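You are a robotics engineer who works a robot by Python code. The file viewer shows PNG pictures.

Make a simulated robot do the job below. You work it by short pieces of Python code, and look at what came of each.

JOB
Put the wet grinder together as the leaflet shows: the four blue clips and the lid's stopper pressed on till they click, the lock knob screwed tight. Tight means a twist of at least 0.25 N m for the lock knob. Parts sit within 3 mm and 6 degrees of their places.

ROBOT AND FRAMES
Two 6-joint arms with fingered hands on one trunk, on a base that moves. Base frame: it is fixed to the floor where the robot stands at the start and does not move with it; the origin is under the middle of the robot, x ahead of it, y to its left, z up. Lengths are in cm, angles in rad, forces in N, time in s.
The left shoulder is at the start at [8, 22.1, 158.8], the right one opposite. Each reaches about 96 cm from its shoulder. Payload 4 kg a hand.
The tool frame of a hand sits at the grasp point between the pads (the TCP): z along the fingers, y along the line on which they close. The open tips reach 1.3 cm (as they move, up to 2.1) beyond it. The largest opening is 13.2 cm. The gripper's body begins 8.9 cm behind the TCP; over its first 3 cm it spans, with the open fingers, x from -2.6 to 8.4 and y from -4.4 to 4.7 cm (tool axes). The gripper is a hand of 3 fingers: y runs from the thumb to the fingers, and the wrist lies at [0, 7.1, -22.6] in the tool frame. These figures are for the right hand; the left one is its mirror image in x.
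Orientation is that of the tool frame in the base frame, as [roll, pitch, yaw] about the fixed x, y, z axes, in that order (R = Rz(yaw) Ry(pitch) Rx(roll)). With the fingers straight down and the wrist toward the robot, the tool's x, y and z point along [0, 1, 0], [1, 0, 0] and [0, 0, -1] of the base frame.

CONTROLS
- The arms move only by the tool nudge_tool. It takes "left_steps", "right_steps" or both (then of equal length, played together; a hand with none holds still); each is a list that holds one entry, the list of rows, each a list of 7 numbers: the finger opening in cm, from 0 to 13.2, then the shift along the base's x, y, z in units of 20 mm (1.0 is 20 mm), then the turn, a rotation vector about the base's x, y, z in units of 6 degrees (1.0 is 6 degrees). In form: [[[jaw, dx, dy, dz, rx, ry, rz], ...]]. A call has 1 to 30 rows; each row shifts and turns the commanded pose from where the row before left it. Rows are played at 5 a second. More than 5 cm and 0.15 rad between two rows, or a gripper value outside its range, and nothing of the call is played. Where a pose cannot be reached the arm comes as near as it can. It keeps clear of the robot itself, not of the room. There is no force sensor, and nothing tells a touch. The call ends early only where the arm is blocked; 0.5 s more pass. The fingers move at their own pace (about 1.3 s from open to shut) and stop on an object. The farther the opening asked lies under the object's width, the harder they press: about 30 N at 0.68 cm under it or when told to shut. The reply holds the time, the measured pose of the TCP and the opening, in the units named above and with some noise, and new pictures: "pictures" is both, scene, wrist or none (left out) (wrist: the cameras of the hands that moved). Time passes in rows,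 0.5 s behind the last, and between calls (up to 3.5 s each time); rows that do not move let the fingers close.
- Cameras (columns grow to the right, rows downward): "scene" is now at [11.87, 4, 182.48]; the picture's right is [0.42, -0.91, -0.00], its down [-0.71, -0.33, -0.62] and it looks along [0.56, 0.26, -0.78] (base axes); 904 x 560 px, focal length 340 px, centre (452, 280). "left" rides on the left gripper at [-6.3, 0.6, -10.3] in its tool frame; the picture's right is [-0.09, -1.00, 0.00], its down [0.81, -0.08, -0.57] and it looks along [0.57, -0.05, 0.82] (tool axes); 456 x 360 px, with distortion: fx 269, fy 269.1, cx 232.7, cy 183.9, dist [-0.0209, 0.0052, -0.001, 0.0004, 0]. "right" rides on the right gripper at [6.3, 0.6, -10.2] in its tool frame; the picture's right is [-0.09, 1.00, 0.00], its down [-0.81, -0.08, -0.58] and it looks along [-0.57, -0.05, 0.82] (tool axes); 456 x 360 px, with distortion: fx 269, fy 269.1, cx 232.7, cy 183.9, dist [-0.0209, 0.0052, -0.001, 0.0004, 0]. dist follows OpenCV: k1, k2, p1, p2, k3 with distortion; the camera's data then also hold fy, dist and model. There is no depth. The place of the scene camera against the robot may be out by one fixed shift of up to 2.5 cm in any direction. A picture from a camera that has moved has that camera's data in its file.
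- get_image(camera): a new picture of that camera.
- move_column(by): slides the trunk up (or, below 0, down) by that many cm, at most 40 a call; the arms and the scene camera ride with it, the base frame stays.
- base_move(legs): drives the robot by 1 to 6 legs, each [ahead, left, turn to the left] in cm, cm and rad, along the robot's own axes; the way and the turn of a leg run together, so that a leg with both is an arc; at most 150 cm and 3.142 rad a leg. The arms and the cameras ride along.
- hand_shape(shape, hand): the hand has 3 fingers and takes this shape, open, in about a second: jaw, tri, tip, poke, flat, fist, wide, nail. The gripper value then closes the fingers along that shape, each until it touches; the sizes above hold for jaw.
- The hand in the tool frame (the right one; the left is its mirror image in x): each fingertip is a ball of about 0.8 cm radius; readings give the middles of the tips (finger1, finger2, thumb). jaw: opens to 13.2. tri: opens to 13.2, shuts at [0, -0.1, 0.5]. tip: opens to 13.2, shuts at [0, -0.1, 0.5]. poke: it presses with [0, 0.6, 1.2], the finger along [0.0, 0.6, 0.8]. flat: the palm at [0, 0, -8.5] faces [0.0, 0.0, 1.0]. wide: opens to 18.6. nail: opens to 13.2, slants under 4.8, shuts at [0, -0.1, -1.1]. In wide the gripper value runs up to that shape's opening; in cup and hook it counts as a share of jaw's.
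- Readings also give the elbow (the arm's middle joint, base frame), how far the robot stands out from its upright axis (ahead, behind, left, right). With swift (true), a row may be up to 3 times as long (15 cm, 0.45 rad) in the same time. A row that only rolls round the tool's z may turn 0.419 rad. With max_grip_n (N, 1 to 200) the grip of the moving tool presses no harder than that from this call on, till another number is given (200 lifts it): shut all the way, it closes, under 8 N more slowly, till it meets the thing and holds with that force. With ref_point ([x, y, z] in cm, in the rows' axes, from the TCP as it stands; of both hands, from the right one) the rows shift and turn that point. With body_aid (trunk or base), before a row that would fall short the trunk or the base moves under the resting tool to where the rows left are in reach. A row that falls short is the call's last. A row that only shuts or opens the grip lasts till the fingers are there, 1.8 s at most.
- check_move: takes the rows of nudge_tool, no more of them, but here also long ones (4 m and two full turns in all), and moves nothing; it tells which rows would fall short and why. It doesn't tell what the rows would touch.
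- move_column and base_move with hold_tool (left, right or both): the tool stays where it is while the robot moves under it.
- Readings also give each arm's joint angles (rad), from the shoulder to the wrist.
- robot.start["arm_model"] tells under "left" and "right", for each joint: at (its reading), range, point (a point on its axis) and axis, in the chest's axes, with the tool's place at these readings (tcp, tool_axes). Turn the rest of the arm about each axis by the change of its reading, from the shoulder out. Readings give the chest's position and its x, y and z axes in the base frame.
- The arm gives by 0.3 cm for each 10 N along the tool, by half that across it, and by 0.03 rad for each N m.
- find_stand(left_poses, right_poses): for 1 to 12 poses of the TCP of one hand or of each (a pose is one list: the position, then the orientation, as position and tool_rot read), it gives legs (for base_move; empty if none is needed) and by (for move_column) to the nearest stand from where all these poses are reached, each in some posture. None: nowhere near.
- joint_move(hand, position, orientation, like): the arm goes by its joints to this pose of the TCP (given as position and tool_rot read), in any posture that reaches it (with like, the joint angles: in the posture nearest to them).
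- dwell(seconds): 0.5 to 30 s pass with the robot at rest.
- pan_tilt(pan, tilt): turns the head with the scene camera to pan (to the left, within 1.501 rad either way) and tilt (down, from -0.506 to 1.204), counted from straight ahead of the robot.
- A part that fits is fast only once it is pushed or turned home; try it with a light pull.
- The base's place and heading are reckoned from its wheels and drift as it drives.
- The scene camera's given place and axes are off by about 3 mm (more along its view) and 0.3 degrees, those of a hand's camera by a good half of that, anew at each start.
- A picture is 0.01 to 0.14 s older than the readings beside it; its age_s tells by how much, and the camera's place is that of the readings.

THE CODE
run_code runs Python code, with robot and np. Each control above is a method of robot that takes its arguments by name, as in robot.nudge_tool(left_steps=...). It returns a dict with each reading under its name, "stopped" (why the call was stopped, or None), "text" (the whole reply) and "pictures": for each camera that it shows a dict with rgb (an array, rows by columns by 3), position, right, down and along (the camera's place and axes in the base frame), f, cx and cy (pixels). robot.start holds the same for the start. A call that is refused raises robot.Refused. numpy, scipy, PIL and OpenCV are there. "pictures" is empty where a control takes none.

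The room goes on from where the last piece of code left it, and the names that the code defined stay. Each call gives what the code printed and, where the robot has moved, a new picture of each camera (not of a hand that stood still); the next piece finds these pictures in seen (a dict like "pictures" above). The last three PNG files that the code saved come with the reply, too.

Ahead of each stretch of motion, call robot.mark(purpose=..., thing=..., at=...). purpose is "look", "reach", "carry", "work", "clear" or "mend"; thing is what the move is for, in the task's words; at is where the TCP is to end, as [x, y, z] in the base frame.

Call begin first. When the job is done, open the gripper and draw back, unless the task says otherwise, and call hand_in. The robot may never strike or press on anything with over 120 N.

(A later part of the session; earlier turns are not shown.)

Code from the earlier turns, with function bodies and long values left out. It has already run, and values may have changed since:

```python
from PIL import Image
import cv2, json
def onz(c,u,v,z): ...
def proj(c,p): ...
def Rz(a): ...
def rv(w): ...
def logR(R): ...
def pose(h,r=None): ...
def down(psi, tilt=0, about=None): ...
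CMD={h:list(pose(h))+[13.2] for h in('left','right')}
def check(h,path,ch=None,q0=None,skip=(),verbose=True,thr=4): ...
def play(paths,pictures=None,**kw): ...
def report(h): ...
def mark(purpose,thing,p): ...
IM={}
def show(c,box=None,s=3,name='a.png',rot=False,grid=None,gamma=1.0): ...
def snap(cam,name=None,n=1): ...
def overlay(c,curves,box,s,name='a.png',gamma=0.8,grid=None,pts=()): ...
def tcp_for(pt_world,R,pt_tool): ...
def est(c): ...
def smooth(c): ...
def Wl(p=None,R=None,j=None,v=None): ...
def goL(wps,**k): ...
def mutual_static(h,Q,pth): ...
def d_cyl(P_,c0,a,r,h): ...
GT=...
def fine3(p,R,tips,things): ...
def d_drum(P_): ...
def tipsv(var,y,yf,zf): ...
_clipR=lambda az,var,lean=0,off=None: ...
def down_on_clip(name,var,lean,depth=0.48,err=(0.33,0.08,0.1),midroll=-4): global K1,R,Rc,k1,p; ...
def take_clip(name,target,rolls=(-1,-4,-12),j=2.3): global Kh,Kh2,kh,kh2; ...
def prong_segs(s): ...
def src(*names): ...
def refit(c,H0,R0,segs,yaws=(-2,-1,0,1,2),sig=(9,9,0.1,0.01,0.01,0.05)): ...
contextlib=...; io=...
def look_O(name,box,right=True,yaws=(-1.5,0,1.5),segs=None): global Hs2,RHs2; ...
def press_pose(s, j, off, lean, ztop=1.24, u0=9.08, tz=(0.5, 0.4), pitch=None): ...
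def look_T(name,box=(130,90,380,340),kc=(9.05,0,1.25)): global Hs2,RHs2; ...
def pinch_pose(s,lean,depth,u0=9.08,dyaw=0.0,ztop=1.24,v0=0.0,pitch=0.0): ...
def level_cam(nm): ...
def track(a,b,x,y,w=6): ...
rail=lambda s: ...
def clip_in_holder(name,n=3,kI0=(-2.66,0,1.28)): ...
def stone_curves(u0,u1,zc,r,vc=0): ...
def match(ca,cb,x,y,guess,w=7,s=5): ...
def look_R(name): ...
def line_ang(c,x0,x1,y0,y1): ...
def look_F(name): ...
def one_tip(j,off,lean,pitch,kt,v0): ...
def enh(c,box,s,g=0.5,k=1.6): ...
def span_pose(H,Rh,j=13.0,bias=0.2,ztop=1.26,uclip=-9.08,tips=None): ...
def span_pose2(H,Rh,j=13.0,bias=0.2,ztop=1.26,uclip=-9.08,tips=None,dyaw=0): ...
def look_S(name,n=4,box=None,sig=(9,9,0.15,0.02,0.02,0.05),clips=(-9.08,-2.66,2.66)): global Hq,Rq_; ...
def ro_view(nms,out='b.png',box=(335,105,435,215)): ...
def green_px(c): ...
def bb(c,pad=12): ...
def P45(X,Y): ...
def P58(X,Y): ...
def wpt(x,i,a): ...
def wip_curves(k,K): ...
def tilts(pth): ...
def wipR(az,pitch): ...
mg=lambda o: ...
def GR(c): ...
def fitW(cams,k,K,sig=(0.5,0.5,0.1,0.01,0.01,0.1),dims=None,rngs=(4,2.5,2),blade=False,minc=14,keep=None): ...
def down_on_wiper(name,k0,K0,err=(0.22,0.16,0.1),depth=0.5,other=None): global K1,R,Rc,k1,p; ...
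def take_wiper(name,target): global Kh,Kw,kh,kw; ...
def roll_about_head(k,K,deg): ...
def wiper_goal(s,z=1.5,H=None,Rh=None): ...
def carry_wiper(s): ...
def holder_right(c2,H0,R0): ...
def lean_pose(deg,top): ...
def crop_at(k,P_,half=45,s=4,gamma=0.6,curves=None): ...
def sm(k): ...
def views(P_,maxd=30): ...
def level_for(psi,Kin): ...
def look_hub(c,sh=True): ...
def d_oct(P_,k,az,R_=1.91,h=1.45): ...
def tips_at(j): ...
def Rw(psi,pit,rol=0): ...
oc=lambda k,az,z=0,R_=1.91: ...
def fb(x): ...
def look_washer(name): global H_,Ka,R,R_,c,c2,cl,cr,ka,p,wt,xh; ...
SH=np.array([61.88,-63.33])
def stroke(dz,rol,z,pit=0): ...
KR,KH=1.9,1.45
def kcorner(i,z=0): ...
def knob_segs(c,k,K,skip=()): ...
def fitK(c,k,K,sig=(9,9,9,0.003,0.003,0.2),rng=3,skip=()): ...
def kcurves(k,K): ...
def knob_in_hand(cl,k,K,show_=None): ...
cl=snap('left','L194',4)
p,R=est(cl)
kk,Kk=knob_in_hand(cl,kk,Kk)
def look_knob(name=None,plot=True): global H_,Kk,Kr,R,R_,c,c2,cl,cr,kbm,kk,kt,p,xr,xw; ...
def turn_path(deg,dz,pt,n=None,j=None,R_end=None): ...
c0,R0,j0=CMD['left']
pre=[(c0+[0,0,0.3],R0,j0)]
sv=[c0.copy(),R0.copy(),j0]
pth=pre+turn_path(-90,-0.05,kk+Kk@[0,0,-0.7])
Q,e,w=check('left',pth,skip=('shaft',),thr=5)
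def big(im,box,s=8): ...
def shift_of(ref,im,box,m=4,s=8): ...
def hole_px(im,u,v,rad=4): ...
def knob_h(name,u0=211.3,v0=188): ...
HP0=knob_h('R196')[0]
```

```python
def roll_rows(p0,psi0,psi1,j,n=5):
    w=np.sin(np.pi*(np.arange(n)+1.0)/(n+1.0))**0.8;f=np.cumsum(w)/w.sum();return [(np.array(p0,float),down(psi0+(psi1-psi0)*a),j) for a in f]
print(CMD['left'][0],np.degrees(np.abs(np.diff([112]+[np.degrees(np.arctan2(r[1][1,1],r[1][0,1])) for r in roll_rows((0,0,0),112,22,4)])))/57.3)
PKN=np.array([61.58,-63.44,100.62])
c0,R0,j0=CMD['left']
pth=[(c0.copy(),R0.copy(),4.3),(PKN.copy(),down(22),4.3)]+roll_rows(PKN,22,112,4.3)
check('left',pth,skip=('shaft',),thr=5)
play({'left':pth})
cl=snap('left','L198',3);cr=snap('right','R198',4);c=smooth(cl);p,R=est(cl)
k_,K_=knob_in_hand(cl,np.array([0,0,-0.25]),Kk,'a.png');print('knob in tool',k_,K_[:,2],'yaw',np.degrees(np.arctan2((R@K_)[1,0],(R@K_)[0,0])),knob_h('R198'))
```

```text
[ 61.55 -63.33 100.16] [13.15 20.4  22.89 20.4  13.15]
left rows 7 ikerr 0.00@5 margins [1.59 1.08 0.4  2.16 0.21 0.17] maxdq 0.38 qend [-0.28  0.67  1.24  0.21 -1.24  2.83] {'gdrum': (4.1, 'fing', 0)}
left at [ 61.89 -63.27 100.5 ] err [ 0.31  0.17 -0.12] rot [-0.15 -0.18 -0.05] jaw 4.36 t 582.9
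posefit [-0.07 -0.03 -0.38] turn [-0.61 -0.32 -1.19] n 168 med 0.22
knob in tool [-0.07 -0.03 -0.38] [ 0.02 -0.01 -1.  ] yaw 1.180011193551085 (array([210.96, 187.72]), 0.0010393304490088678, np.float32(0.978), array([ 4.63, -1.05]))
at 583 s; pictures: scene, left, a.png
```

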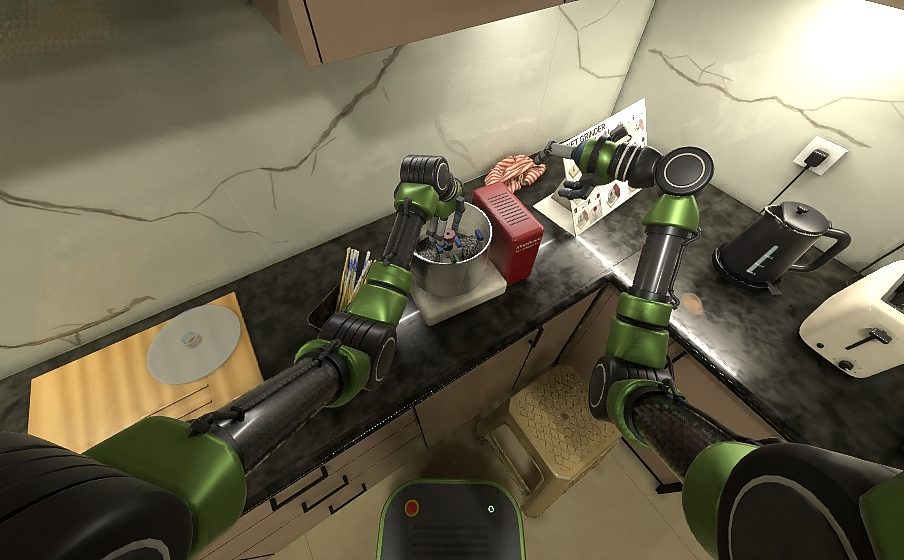

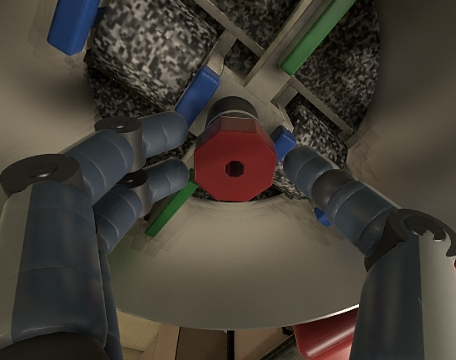

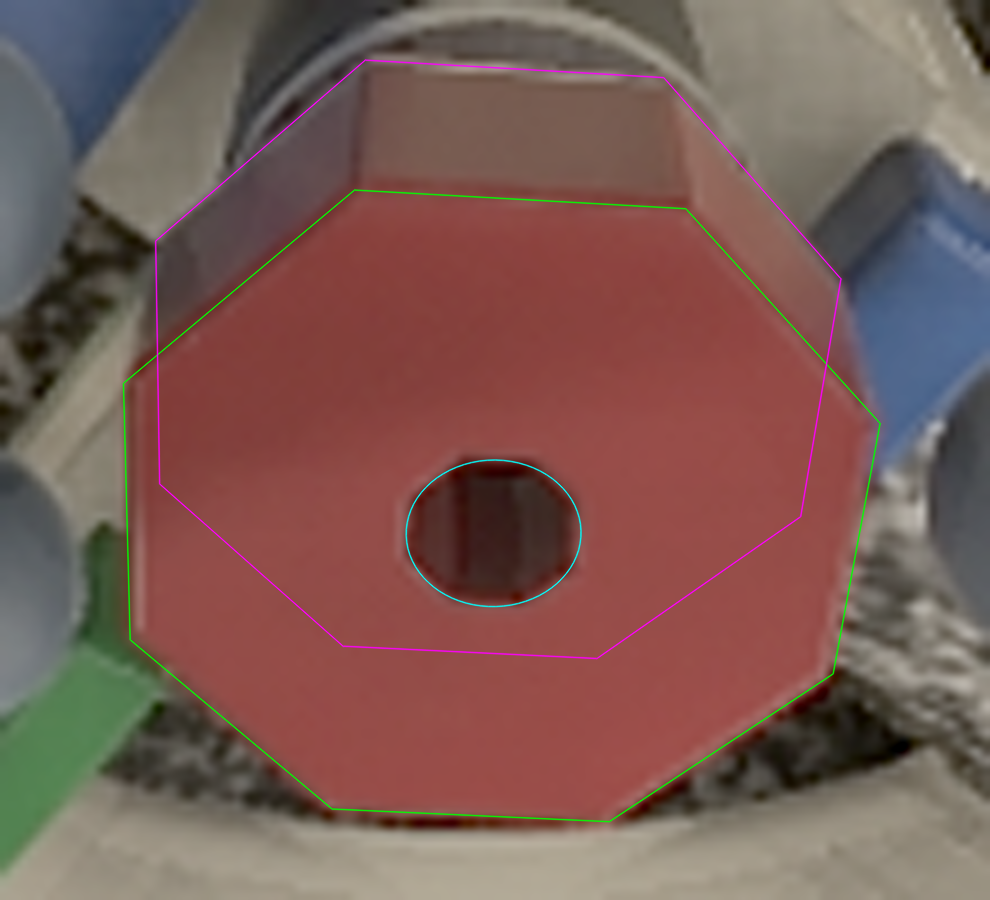

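```python
def stroke_rows(P_,push=0.2,back=True,psi0=112,psi1=22,jc=2.4,dz_next=0.0):
    P_=np.array(P_,float);D=P_-[0,0,push];N=P_-[0,0,dz_next]
    r=[(P_.copy(),down(psi0),jc),(D.copy(),down(psi0),jc)]+roll_rows(D,psi0,psi1,jc,6)
    if back: r+=[(N.copy(),down(psi1),jc),(N.copy(),down(psi1),4.3)]+roll_rows(N,psi1,psi0,4.3)
    return r
def after(name,u0=211.3,v0=188):
    global cl,cr,c,p,R,k_,K_
    cl=snap('left','L'+name,3);cr=snap('right','R'+name,4);c=smooth(cl);p,R=est(cl)
    k_,K_=knob_in_hand(cl,k_,K_,'a.png');print('knob in tool',k_,K_[:,2],'top z',(p+R@k_)[2].round(2),'yaw',np.degrees(np.arctan2((R@K_)[1,0],(R@K_)[0,0])).round(1),knob_h('R'+name,u0,v0)[:3])
PKN=CMD['left'][0].copy()
play({'left':stroke_rows(PKN)},max_grip_n=15);after('199')
play({'left':stroke_rows(PKN)});after('200')
```

```text
left at [ 61.88 -63.23 100.52] err [ 0.3   0.21 -0.1 ] rot [ 0.   -0.25 -0.05] jaw 4.32 t 588.0
posefit [-0.07 -0.07 -0.32] turn [ 0.2   0.23 -1.72] n 168 med 0.20
knob in tool [-0.07 -0.07 -0.32] [ 0.02 -0.   -1.  ] top z 100.81 yaw 2.8 (array([211.19, 187.79]), 0.04591005497016999, np.float32(0.979))
left at [ 61.85 -63.28 100.47] err [ 0.27  0.16 -0.15] rot [-0.07  0.09 -0.1 ] jaw 4.31 t 592.8
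posefit [-0.12 -0.04 -0.36] turn [-0.32 -0.36 -1.22] n 170 med 0.28
knob in tool [-0.12 -0.04 -0.36] [ 0.02 -0.01 -1.  ] top z 100.76 yaw 4.0 (array([211.27, 187.88]), 0.057726894201970816, np.float32(0.979))
at 593 s; pictures: scene, a.png
```

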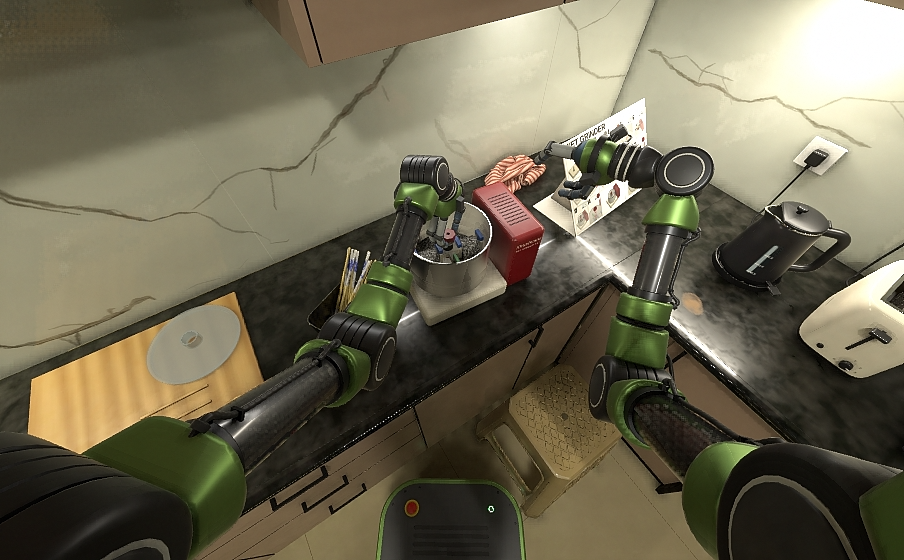

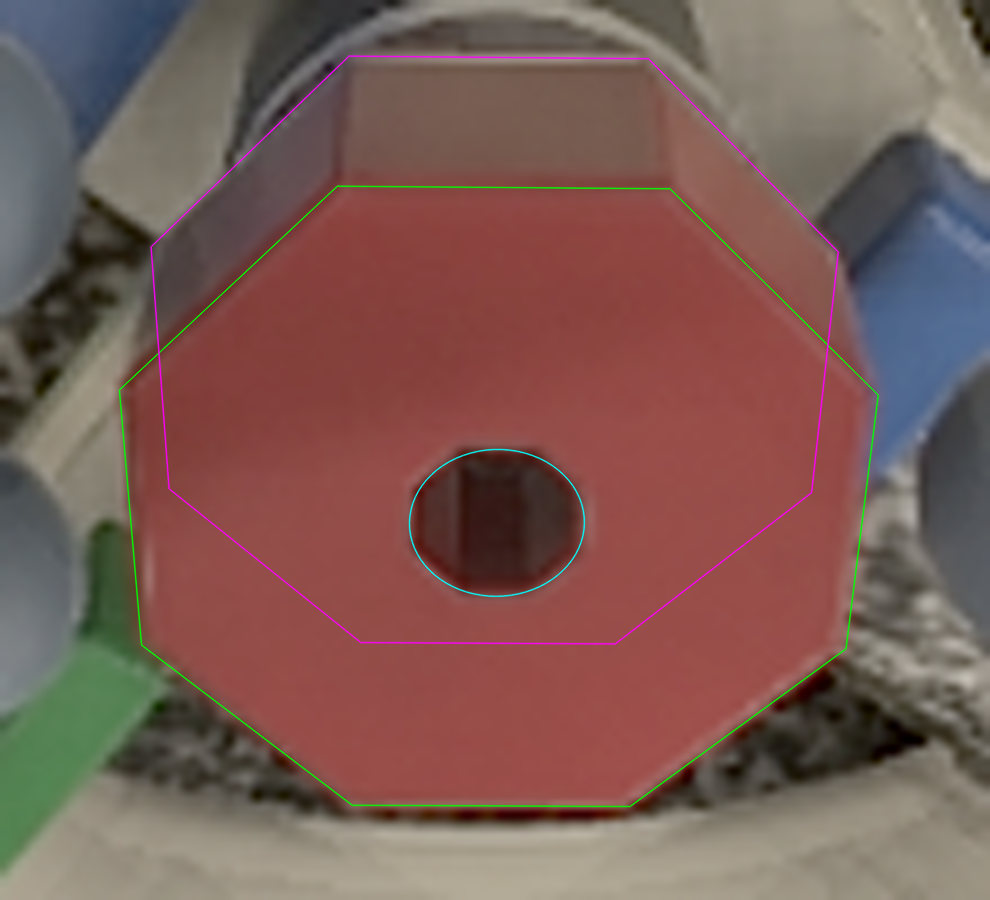

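```python
PSI0,PSI1=113.5,22.0
def run_down(n,dz=0.0,jc=2.4):
    P_=CMD['left'][0].copy()-[0,0,dz];r=[]
    if dz or np.linalg.norm(logR(down(PSI0)@CMD['left'][1].T))>1e-3: r.append((P_.copy(),down(PSI0),4.3))
    for i in range(n):
        r+=[(P_.copy(),down(PSI0),jc)]+roll_rows(P_,PSI0,PSI1,jc,5)+[(P_.copy(),down(PSI1),4.3)]+roll_rows(P_,PSI1,PSI0,4.3,5)
    assert len(r)<=30
    return play({'left':r})
NST=3
run_down(2,0.05);NST+=2;after('201')
run_down(2,0.05);NST+=2;after('202',211.8,188)
```

```text
left at [ 61.87 -63.26 100.49] err [ 0.29  0.18 -0.08] rot [-0.07 -0.22 -0.17] jaw 4.43 t 601.3
posefit [-0.1  -0.04 -0.28] turn [ 0.67  0.26 -2.22] n 169 med 0.24
knob in tool [-0.1  -0.04 -0.28] [ 0.02  0.   -1.  ] top z 100.68 yaw 7.7 (array([211.5, 187.6]), 0.11736745971586991, np.float32(0.978))
left at [ 61.94 -63.28 100.45] err [ 0.36  0.16 -0.07] rot [-0.02 -0.19  0.  ] jaw 4.39 t 609.4
posefit [-0.05 -0.   -0.27] turn [-0.16 -0.23 -5.3 ] n 166 med 0.29
knob in tool [-0.05 -0.   -0.27] [ 0.02 -0.   -1.  ] top z 100.63 yaw 13.1 (array([211.87, 187.76]), 0.1863923985915573, np.float32(0.976))
at 609 s; pictures: scene, a.png
```

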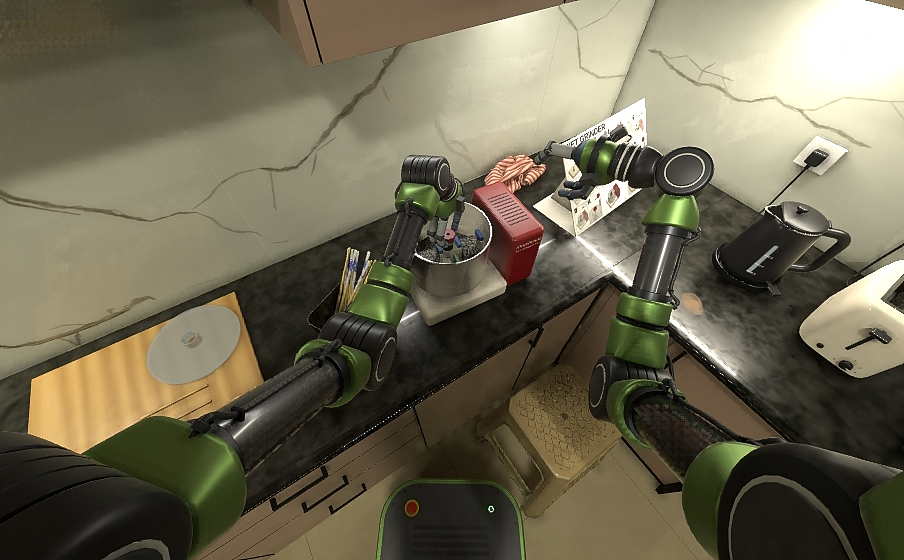

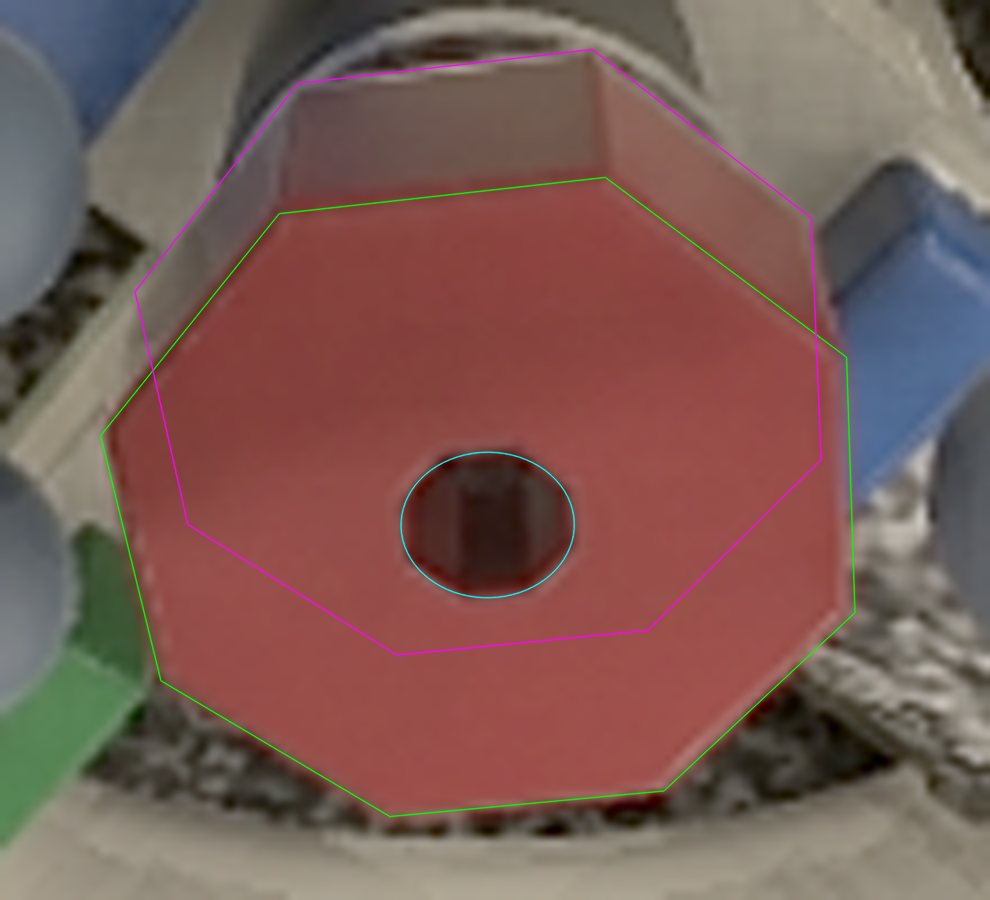

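```python
GT['knob']=lambda P_:d_cyl(P_,np.r_[SH,KTOP-KH/2],np.array([0,0,1.]),1.9,KH/2)
KTOP=100.63;PSO=102;Ro=down(PSO);TH_=np.array([0,-3.08,0.4]);EO=np.array([0.28,0.17,-0.08])
AX=(p+R@k_)[:2];print('axis',AX,cl['tips'])
def orbit(a0,turns,ztop0,ztop1,push=0.3,r=1.25,n=8):
    N=int(round(turns*n));out=[]
    for i in range(N+1):
        a=np.radians(a0-360*i/n);z=ztop0+(ztop1-ztop0)*i/max(N,1)
        out.append((tcp_for([AX[0]+r*np.cos(a),AX[1]+r*np.sin(a),z+0.8-push],Ro,TH_)-EO,Ro.copy(),4.3))
    return out
ob=orbit(PSO+180,2,KTOP,KTOP-0.22);c0=CMD['left'][0].copy();s0=ob[0][0]
lead=[(c0+[0,0,0.8],down(111),4.3),(c0+[0,0,1.7],down(107),4.3),((c0+s0)/2*[1,1,0]+[0,0,c0[2]+1.85],down(104),4.3),(s0+[0,0,0.65],Ro,4.3),(s0+[0,0,0.3],Ro,4.3),(s0.copy(),Ro,4.3)]
pth=lead+ob;Q,e,w=check('left',pth,skip=('shaft',),thr=5);print(mutual_static('left',Q,pth),len(pth))
for p_,R_,j in lead: print(fine3(p_+EO,R_,cl['tips'],{'k':GT['knob']}))
print({k:min(fine3(p_+EO-[0,0,0.7],R_,cl['tips'],{k:GT[k]})[k][0] for p_,R_,j in ob) for k in GT if k not in('knob','shaft')})
```

```text
axis [ 61.99 -63.2 ] [[-1.18  2.87  0.57]
 [ 1.16  2.95  0.42]
 [ 0.02 -3.07  0.37]]
left rows 23 ikerr 0.00@21 margins [1.59 1.48 1.14 2.51 0.62 0.18] maxdq 0.07 qend [-0.25  0.64  1.32  0.34 -1.34  2.65] {'gdrum': (2.0, 'fing', 18)}
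(np.float64(14.4), 'wrist', 'tip', 1) 23
{'k': (0.33, 'th', 0)}
{'k': (0.77, 'f-', 0)}
{'k': (0.5, 'th', 0)}
{'k': (0.38, 'th', 0)}
{'k': (0.03, 'th', 0)}
{'k': (-0.27, 'th', 0)}
{'drum': 1.03, 'hub': 3.62, 'rails': 7.75, 'forks': 3.75, 'stones': 3.62, 'clipLi': 2.63, 'clipRi': 2.57, 'clipLo': 2.48, 'clipRo': 7.25, 'wipF': 3.25, 'wipN': 3.45, 'bush': 1.19}
at 609 s; pictures: none, as the robot has not moved
```

```python
AX=np.array([61.67,-63.42])+EO[:2]
ob=orbit(PSO+180,2,KTOP,KTOP-0.22);s0=ob[0][0]
lead=[(c0+[0,0,0.8],down(111),4.3),(c0+[0,0,1.7],down(107),4.3),((c0+s0)/2*[1,1,0]+[0,0,c0[2]+1.85],down(104),4.3),(s0+[0,0,0.65],Ro,4.3),(s0+[0,0,0.3],Ro,4.3),(s0.copy(),Ro,4.3)]
play({'left':lead+ob[1:]})
cl=snap('left','L203',3);cr=snap('right','R203',4);c=smooth(cl);p,R=est(cl);print(cl['tips'],'thumb',p+R@cl['tips'][2]-np.r_[AX,0])
Image.fromarray(np.hstack([show(cl,(200,80,340,230),6,None,gamma=0.7,grid=20),show(cr,(185,160,245,220),15,None,gamma=0.7,grid=10)])).save('a.png')
```

```text
left at [ 61.91 -61.22 101.94] err [0.63 0.41 0.55] rot [-0.52 -0.46  0.16] jaw 3.93 t 614.3
[[-1.18  2.87  0.57]
 [ 1.16  2.95  0.42]
 [-0.04 -2.3   0.33]] thumb [  0.43  -0.16 101.57]
at 615 s; pictures: scene, left, a.png
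```

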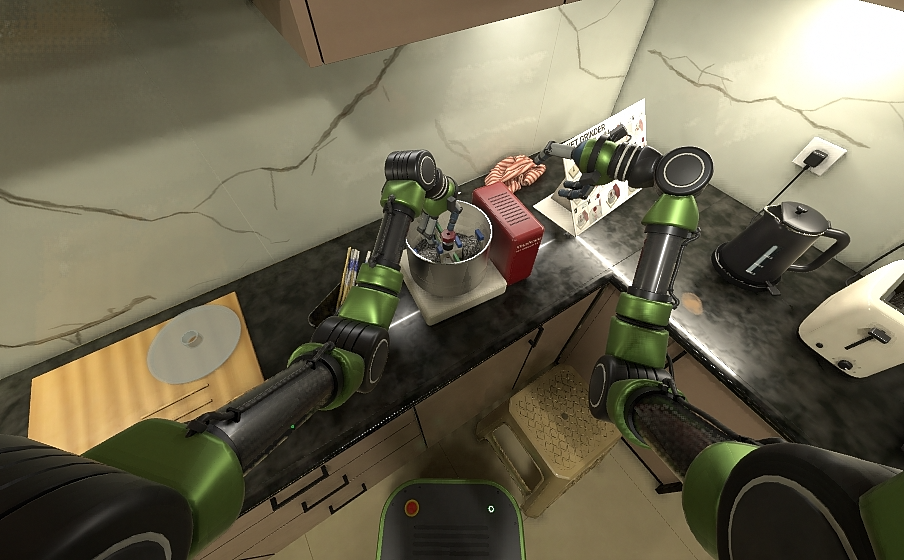

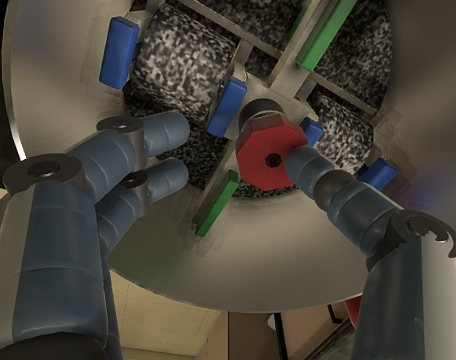

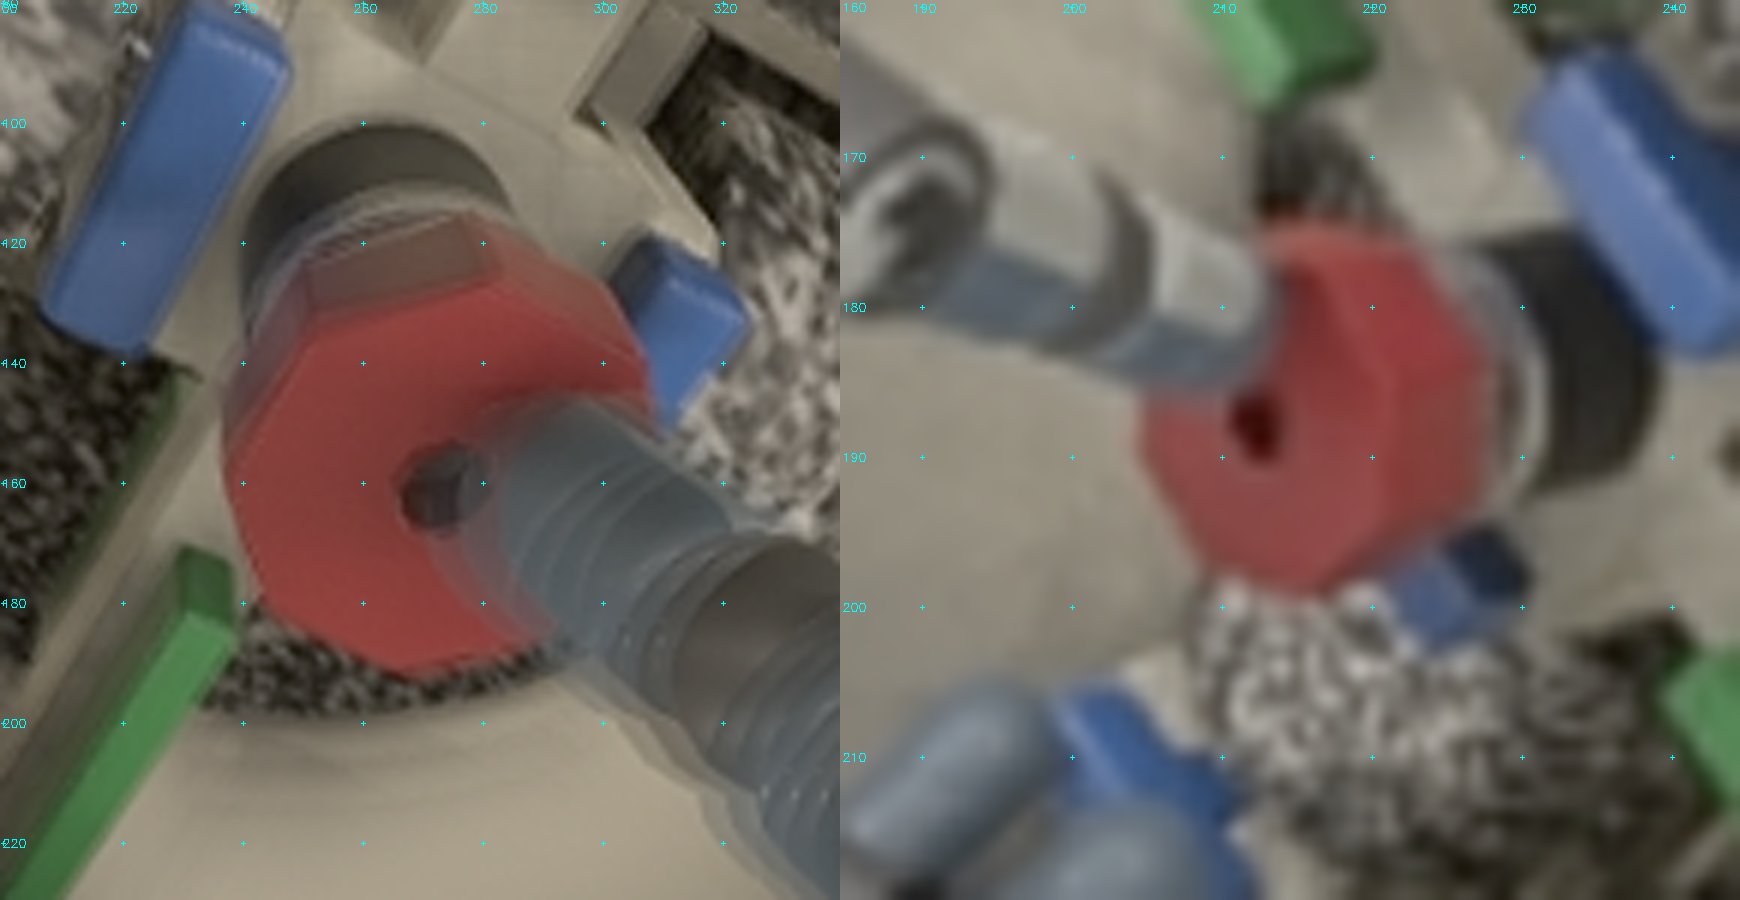

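```python
cl=snap('left','L204',3);cr=snap('right','R204',4);c=smooth(cl);p,R=est(cl);report('left');print(cl['tips'],'thumb',p+R@cl['tips'][2]-np.r_[AX,0])
print(knob_h('R204',212.2,188)[:3],knob_h('R203',212.2,188)[:3])
best=None
for yaw in(0,15,30):
    with contextlib.redirect_stdout(io.StringIO()): kq,Kq=fitK(c,np.r_[onz(c,273.5,160.3,100.55)[:2],100.55],Rz(np.radians(yaw)),rng=3)
    print(kq,np.degrees(np.arctan2(Kq[1,0],Kq[0,0])))
Image.fromarray(np.hstack([overlay(c,kcurves(kq,Kq),(200,80,340,230),6,None,gamma=0.7,grid=20),show(cr,(185,160,245,220),15,None,gamma=0.7,grid=10),show(IM['R202'],(200,160,245,220),15,None,gamma=0.7,grid=10)])).save('a.png')
```

```text
left at [ 61.91 -61.22 101.94] err [0.63 0.41 0.55] rot [-0.52 -0.46  0.16] jaw 3.93 t 614.3
[[-1.18  2.87  0.57]
 [ 1.16  2.95  0.42]
 [-0.04 -2.3   0.33]] thumb [  0.42  -0.18 101.58]
(array([211.67, 186.98]), 0.18143723061417155, np.float32(0.965)) (array([211.66, 186.99]), 0.1786389465799264, np.float32(0.965))
[ 61.98 -63.23 100.57] 7.751466482179855
[ 61.99 -63.22 100.58] 7.902163447825146
[ 62.05 -63.23 100.7 ] 16.776798462116325
at 615 s; pictures: none, as the robot has not moved
```

```python
PKN=np.array([61.60,-63.44,100.42]);c0=CMD['left'][0].copy()
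mark('work','red lock knob',np.r_[SH,99.5])
top=PKN+[0,0,1.95]
pth=[(c0+[0,0,0.5],Ro,4.3),(c0+[0,0,1.05],Ro,4.3),(np.r_[(c0[:2]+top[:2])/2,top[2]+0.05],down(106),4.3),(top,down(110),4.3),(top-[0,0,0.5],down(PSI0),4.3),(PKN+[0,0,0.6],down(PSI0),4.3),(PKN,down(PSI0),4.3)]
for p_,R_,j in pth: print(fine3(p_+EO,R_,tips_at(4.3),{'k':GT['knob']}))
play({'left':pth})
k_=np.array([-0.05,0,-0.28]);K_=pose('left')[1].T@Rz(np.radians(7.8));after('205',211.9,188);print(cl['tips'])
```

```text
{'k': (0.0, 'th', 0)}
{'k': (0.55, 'th', 0)}
{'k': (0.54, 'th', 0)}
{'k': (0.88, 'th', 0)}
{'k': (0.54, 'th', 0)}
{'k': (0.3, 'th', 0)}
{'k': (0.3, 'th', 0)}
left at [ 61.71 -63.36 100.41] err [ 0.11  0.08 -0.01] rot [ 0.04 -0.17 -0.11] jaw 4.28 t 617.0
posefit [-0.15  0.   -0.25] turn [-0.24 -1.03 -0.36] n 168 med 0.20
knob in tool [-0.15  0.   -0.25] [ 0.01 -0.   -1.  ] top z 100.69 yaw 8.1 (array([211.93, 187.59]), 0.2074436814072387, np.float32(0.978))
[[-1.18  2.87  0.57]
 [ 1.16  2.95  0.42]
 [ 0.02 -3.05  0.4 ]]
at 617 s; pictures: scene, left, a.png
```

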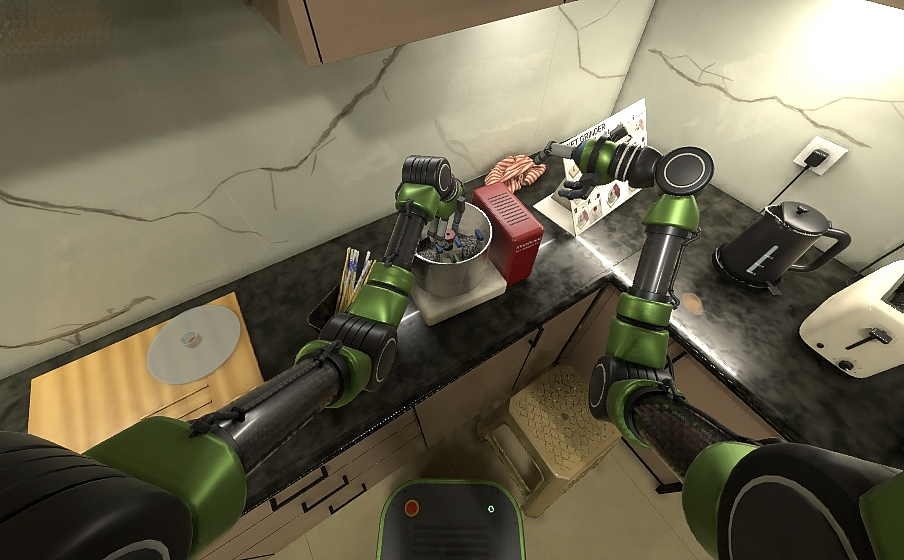

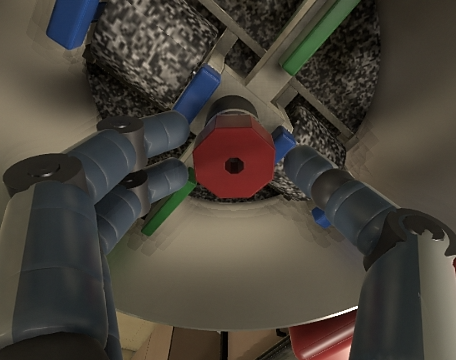

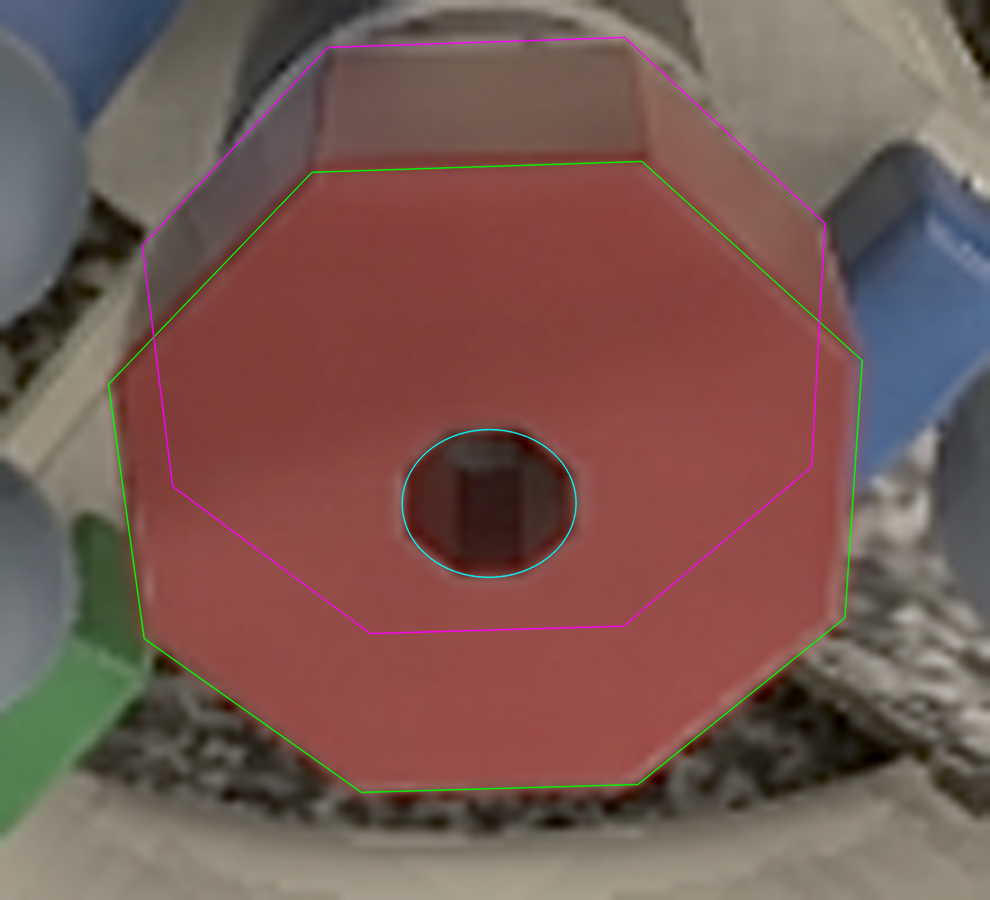

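```python
def cycles(n,dz=0.031,jc=2.4,dxy=(0,0)):
    P_=CMD['left'][0].copy();f=np.cumsum([0.02,0.31,0.41,0.41,0.32,0.127]);f/=f[-1];r=[]
    for i in range(n):
        r+=[(P_.copy(),down(PSI0+(PSI1-PSI0)*a),jc) for a in f]
        P_=P_-[0,0,dz]+(np.r_[dxy,0] if i==0 else 0)
        r+=[(P_.copy(),down(PSI1+(PSI0-PSI1)*a),4.3) for a in f]
    return r
pth=cycles(5,dxy=(0.04,0.0));Q,e,w=check('left',pth,skip=('shaft',),thr=4);assert e<0.1
play({'left':pth});NST+=5
def after2(name):
    global K_,HPX
    snapped=snap('left','tmp',2);p_,R_=est(snapped);best=None
    for yaw in(0,9,18,27,36):
        with contextlib.redirect_stdout(io.StringIO()) as buf: kq,Kq=knob_in_hand(snapped,k_,R_.T@Rz(np.radians(yaw)))
        t=buf.getvalue().split();n_,m_=int(t[t.index('n')+1]),float(t[t.index('med')+1])
        if best is None or m_/n_<best[0]: best=(m_/n_,Kq)
    K_=best[1];after(name,*HPX);HPX=tuple(knob_h('R'+name,*HPX)[0]+[0.4,-0.1])
HPX=(212.5,187.5);after2('206')
```

```text
left rows 60 ikerr 0.00@11 margins [1.58 1.1  0.44 2.16 0.22 0.14] maxdq 0.40 qend [-0.28  0.66  1.24  0.19 -1.23  2.86] {}
left at [ 61.76 -63.26 100.31] err [0.12 0.18 0.05] rot [-0.29 -0.13 -0.34] jaw 4.32 t 630.0
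posefit [-0.05 -0.02 -0.29] turn [ 0.23 -0.3   0.11] n 162 med 0.21
knob in tool [-0.05 -0.02 -0.29] [ 0.02 -0.   -1.  ] top z 100.61 yaw 1.5 (array([212.56, 187.71]), 0.3300654046701158, np.float32(0.976))
at 630 s; pictures: scene, a.png
```

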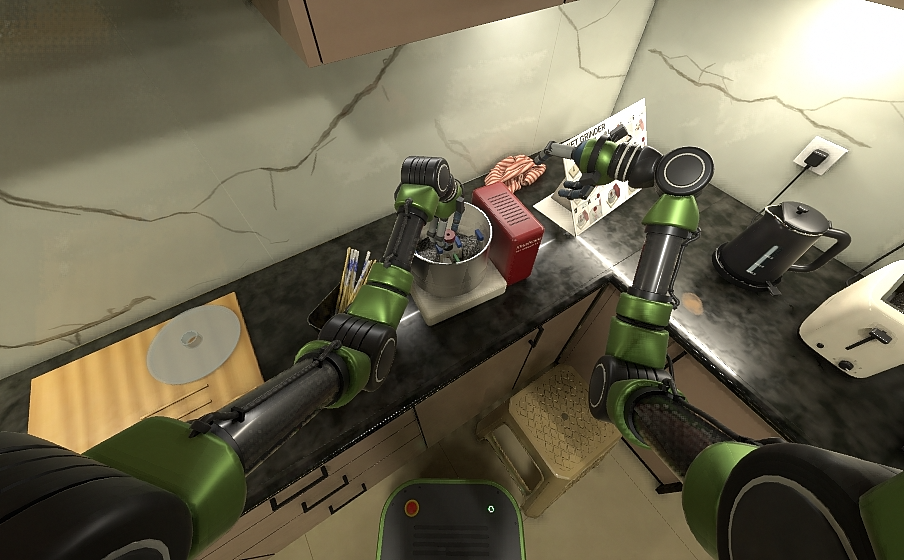

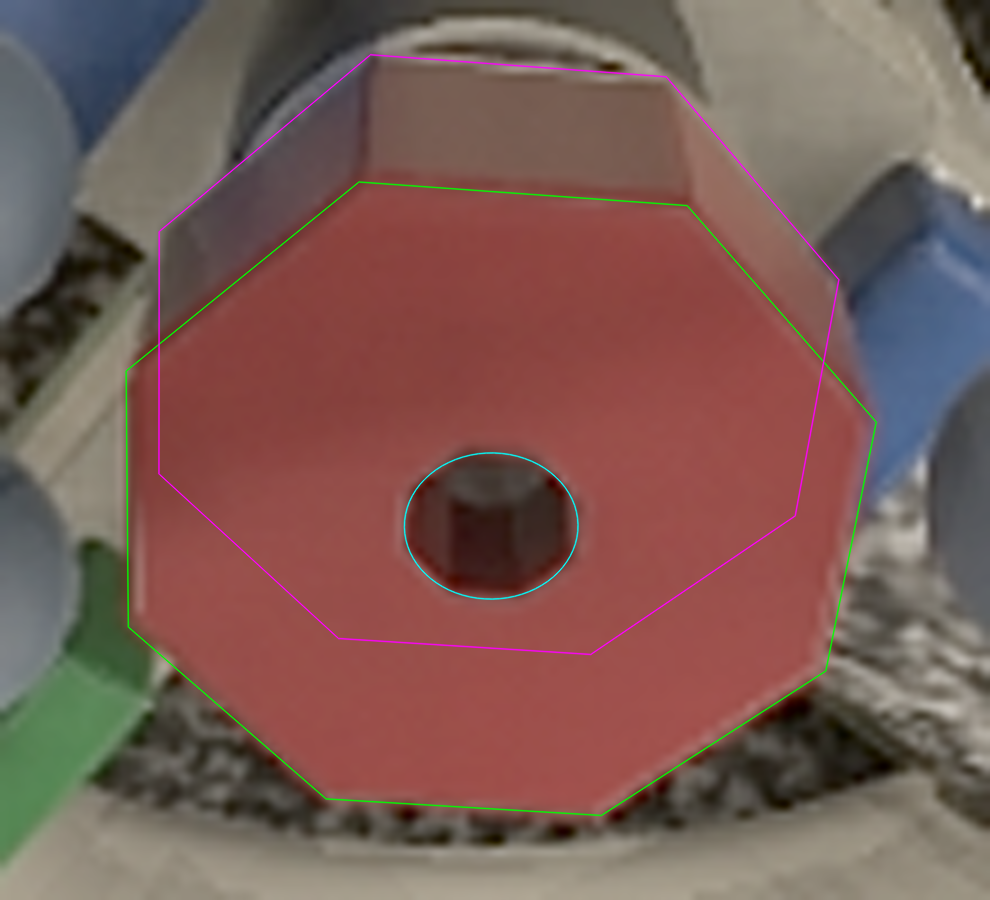

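```python
pth=cycles(10,dz=0.03);Q,e,w=check('left',pth,skip=('shaft',),thr=4);assert e<0.1
play({'left':pth});NST+=10
HPX=(213.8,187.4);after2('207')
```

```text
left rows 120 ikerr 0.00@11 margins [1.58 1.11 0.46 2.16 0.21 0.14] maxdq 0.40 qend [-0.28  0.66  1.25  0.19 -1.23  2.86] {}
left at [ 61.87 -63.29  99.87] err [ 0.23  0.15 -0.09] rot [-0.14 -0.19 -0.23] jaw 4.35 t 656.5
posefit [-0.13  0.   -0.54] turn [-0.02 -0.56  0.28] n 148 med 0.31
knob in tool [-0.13  0.   -0.54] [ 0.04 -0.   -1.  ] top z 100.44 yaw 31.7 (array([213.  , 187.29]), 0.4396592092832841, np.float32(0.946))
at 657 s; pictures: scene, a.png
```

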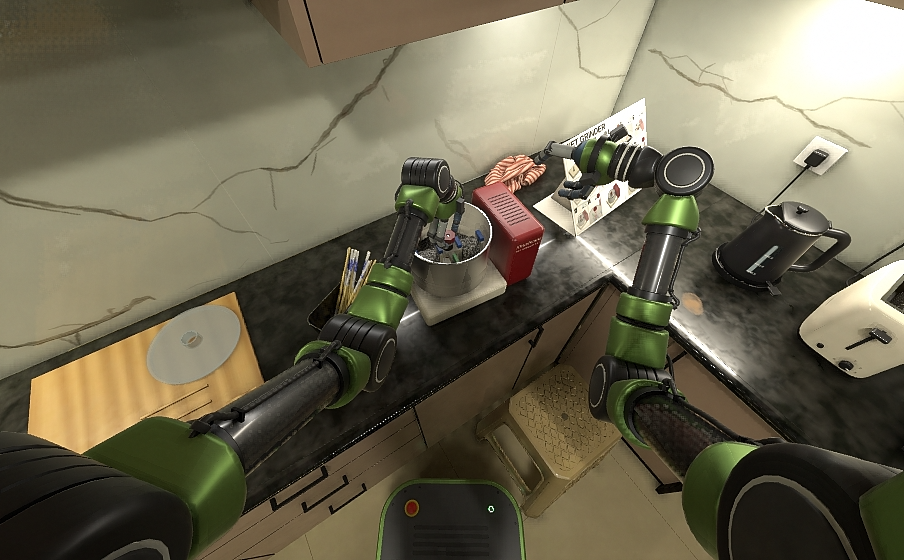

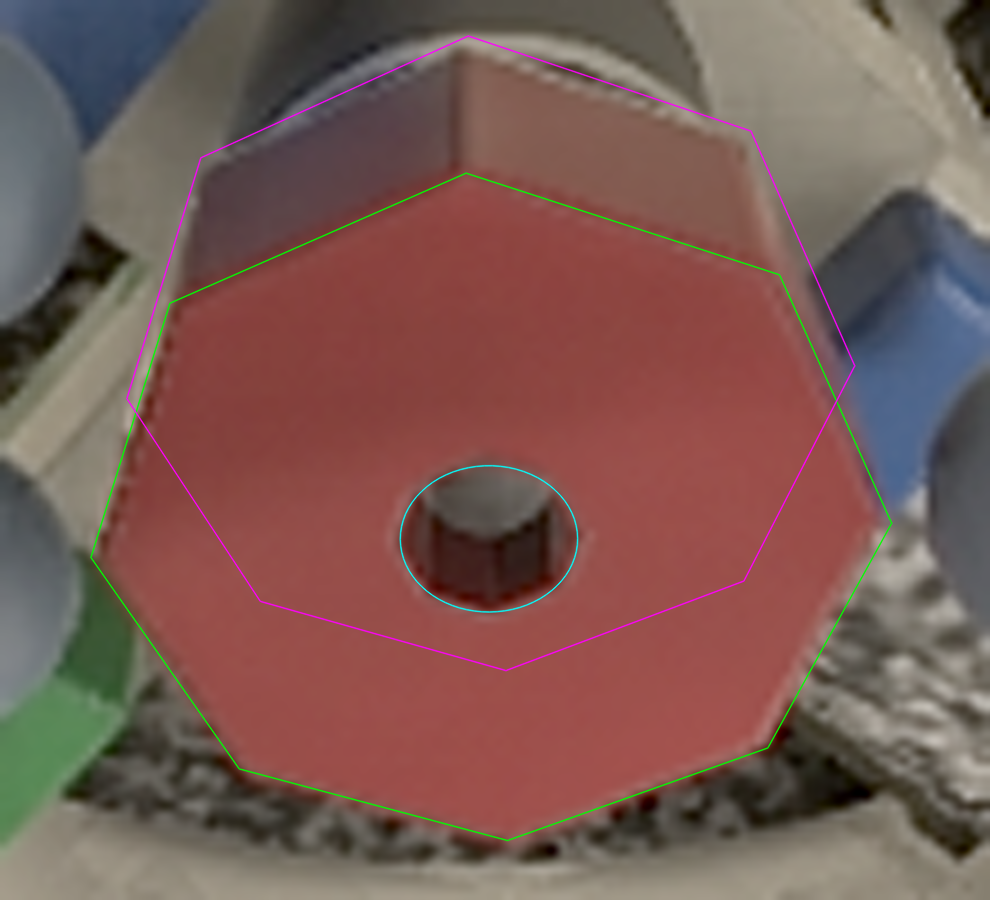

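```python
P_=CMD['left'][0].copy()+[0.03,0,0.2]
play({'left':[(P_.copy(),down(PSI0),4.3),(P_.copy(),down(PSI0),2.4)]})
def yaw_now(name,guess):
    global cl,c,p,R,k_,K_
    cl=snap('left',name,3);c=smooth(cl);p,R=est(cl)
    k_,K_=knob_in_hand(cl,k_,R.T@Rz(np.radians(guess)));yw=np.degrees(np.arctan2((R@K_)[1,0],(R@K_)[0,0]))
    print('knob yaw %.1f'%yw,'hand psi %.2f'%np.degrees(np.arctan2(R[1,1],R[0,1])),'rot err',np.degrees(logR(R@CMD['left'][1].T)),k_,cl['tips'].tolist());return yw
k_=np.array([-0.08,0,-0.3]);y0=yaw_now('L208',31.7);ca=cl
play({'left':[(P_.copy(),down(PSI0-a),2.4) for a in(4,10,17,24,30)]})
cl=snap('left','L209',3)
Image.fromarray(np.hstack([show(ca,(160,90,320,230),5,None,gamma=0.7),show(cl,(160,90,320,230),5,None,gamma=0.7)])).save('a.png');print(cl['tips'])
```

```text
left at [ 61.83 -63.4  100.14] err [ 0.16  0.04 -0.02] rot [-0.14 -0.19 -0.4 ] jaw 3.03 t 657.9
posefit [-0.13  0.08 -0.32] turn [ 0.66 -2.24 -0.31] n 149 med 0.24
knob yaw 32.0 hand psi 113.08 rot err [-0.18 -0.18 -0.42] [-0.13  0.08 -0.32] [[-1.17, 2.16, 0.48], [1.25, 2.18, 0.45], [0.04, -2.26, 0.39]]
left at [ 61.44 -63.43 100.1 ] err [-0.23  0.01 -0.06] rot [-0.18  0.31  1.13] jaw 3.04 t 659.4
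[[-1.18  2.32  0.43]
 [ 1.24  1.97  0.44]
 [ 0.08 -2.31  0.25]]
at 659 s; pictures: scene, left, a.png
```

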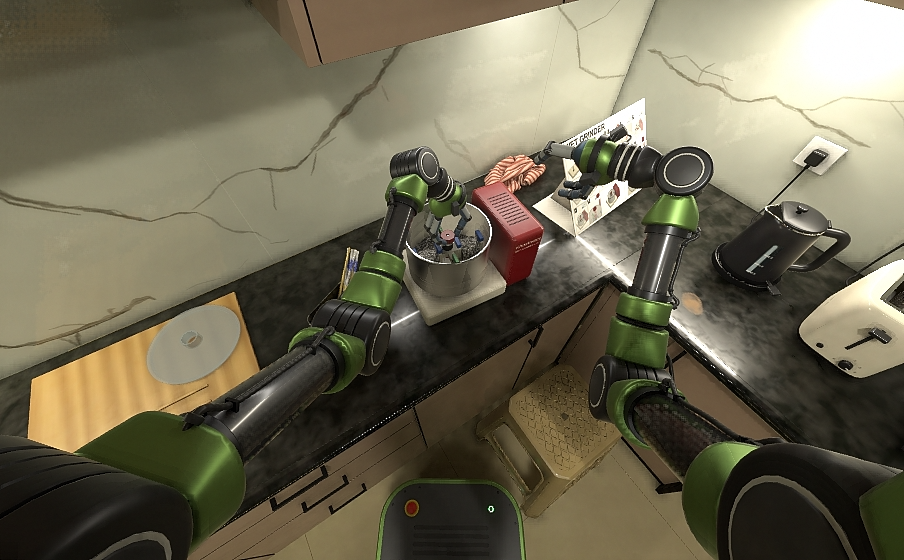

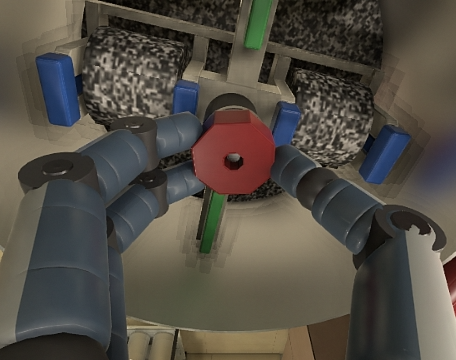

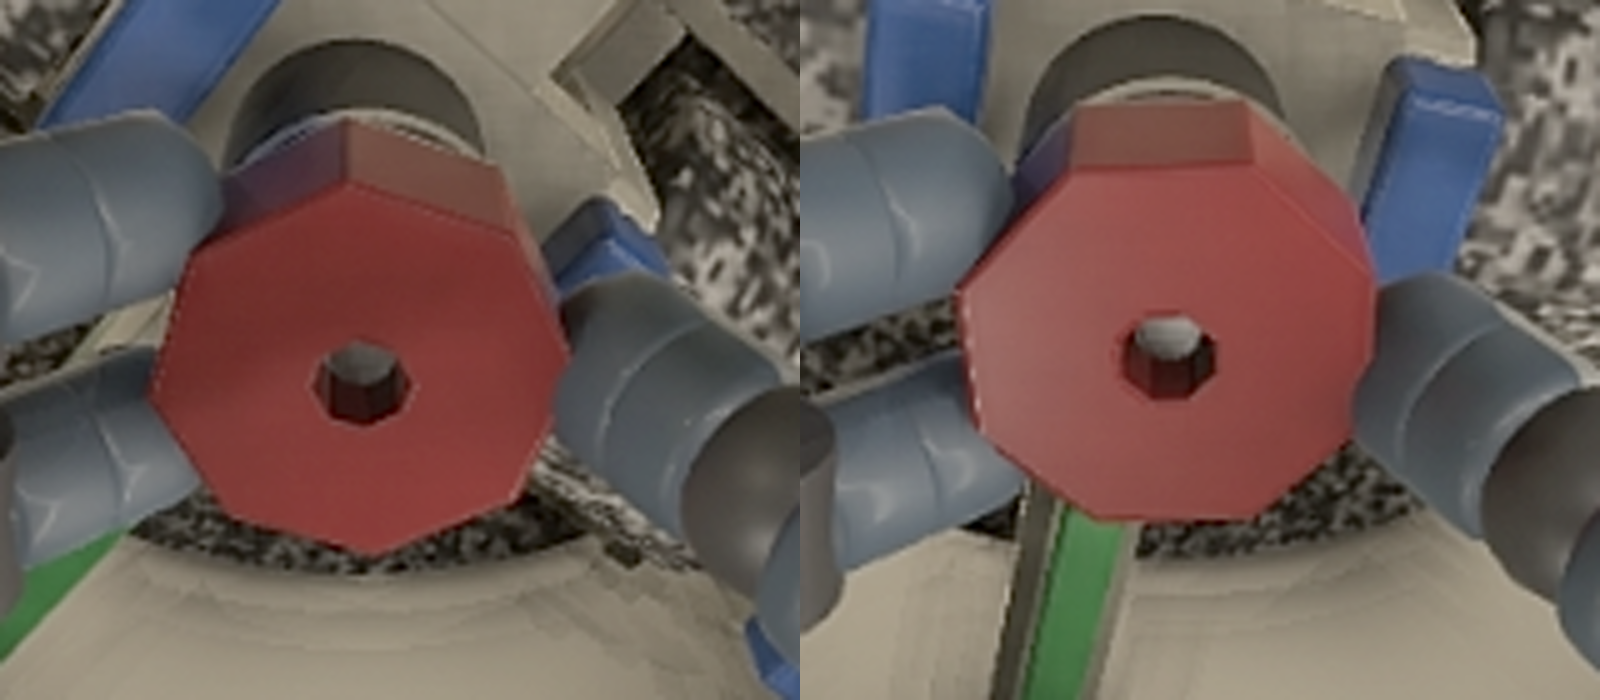

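```python
y1=yaw_now('L209',31);cr=snap('right','R209',6)
def enh2(c,box,s,g=0.45):
    o=show(c,box,s,None,gamma=g).astype(np.float32);lo,hi=np.percentile(o,1),np.percentile(o,97);return np.clip((o-lo)/(hi-lo)*255,0,255).astype(np.uint8)
a=[enh2(IM['L176'],(285,205,345,265),8),enh2(IM['L185'],(160,180,220,240),8),enh2(IM['L53'],(320,255,380,315),8)]
b=[enh2(IM['R209'],(203,165,243,205),12,0.7),enh2(IM['R207'],(203,165,243,205),12,0.7),enh2(IM['R194'],(198,168,238,208),12,0.7)]
Image.fromarray(np.vstack([np.hstack(a),np.hstack(b)])).save('a.png')
cs=snap('scene','S209',4);show(cs,(420,215,480,275),14,'b.png',gamma=0.7);print(proj(cs,np.array([[49.8,-5.15,82]])))
```

```text
posefit [-0.2   0.16 -0.36] turn [ 0.78 -0.82 -2.22] n 56 med 0.59
knob yaw 33.2 hand psi 84.56 rot err [-0.21  0.33  1.06] [-0.2   0.16 -0.36] [[-1.18, 2.32, 0.43], [1.24, 1.97, 0.44], [0.08, -2.31, 0.25]]
[264.04 433.08]
at 659 s; pictures: a.png, b.png
```

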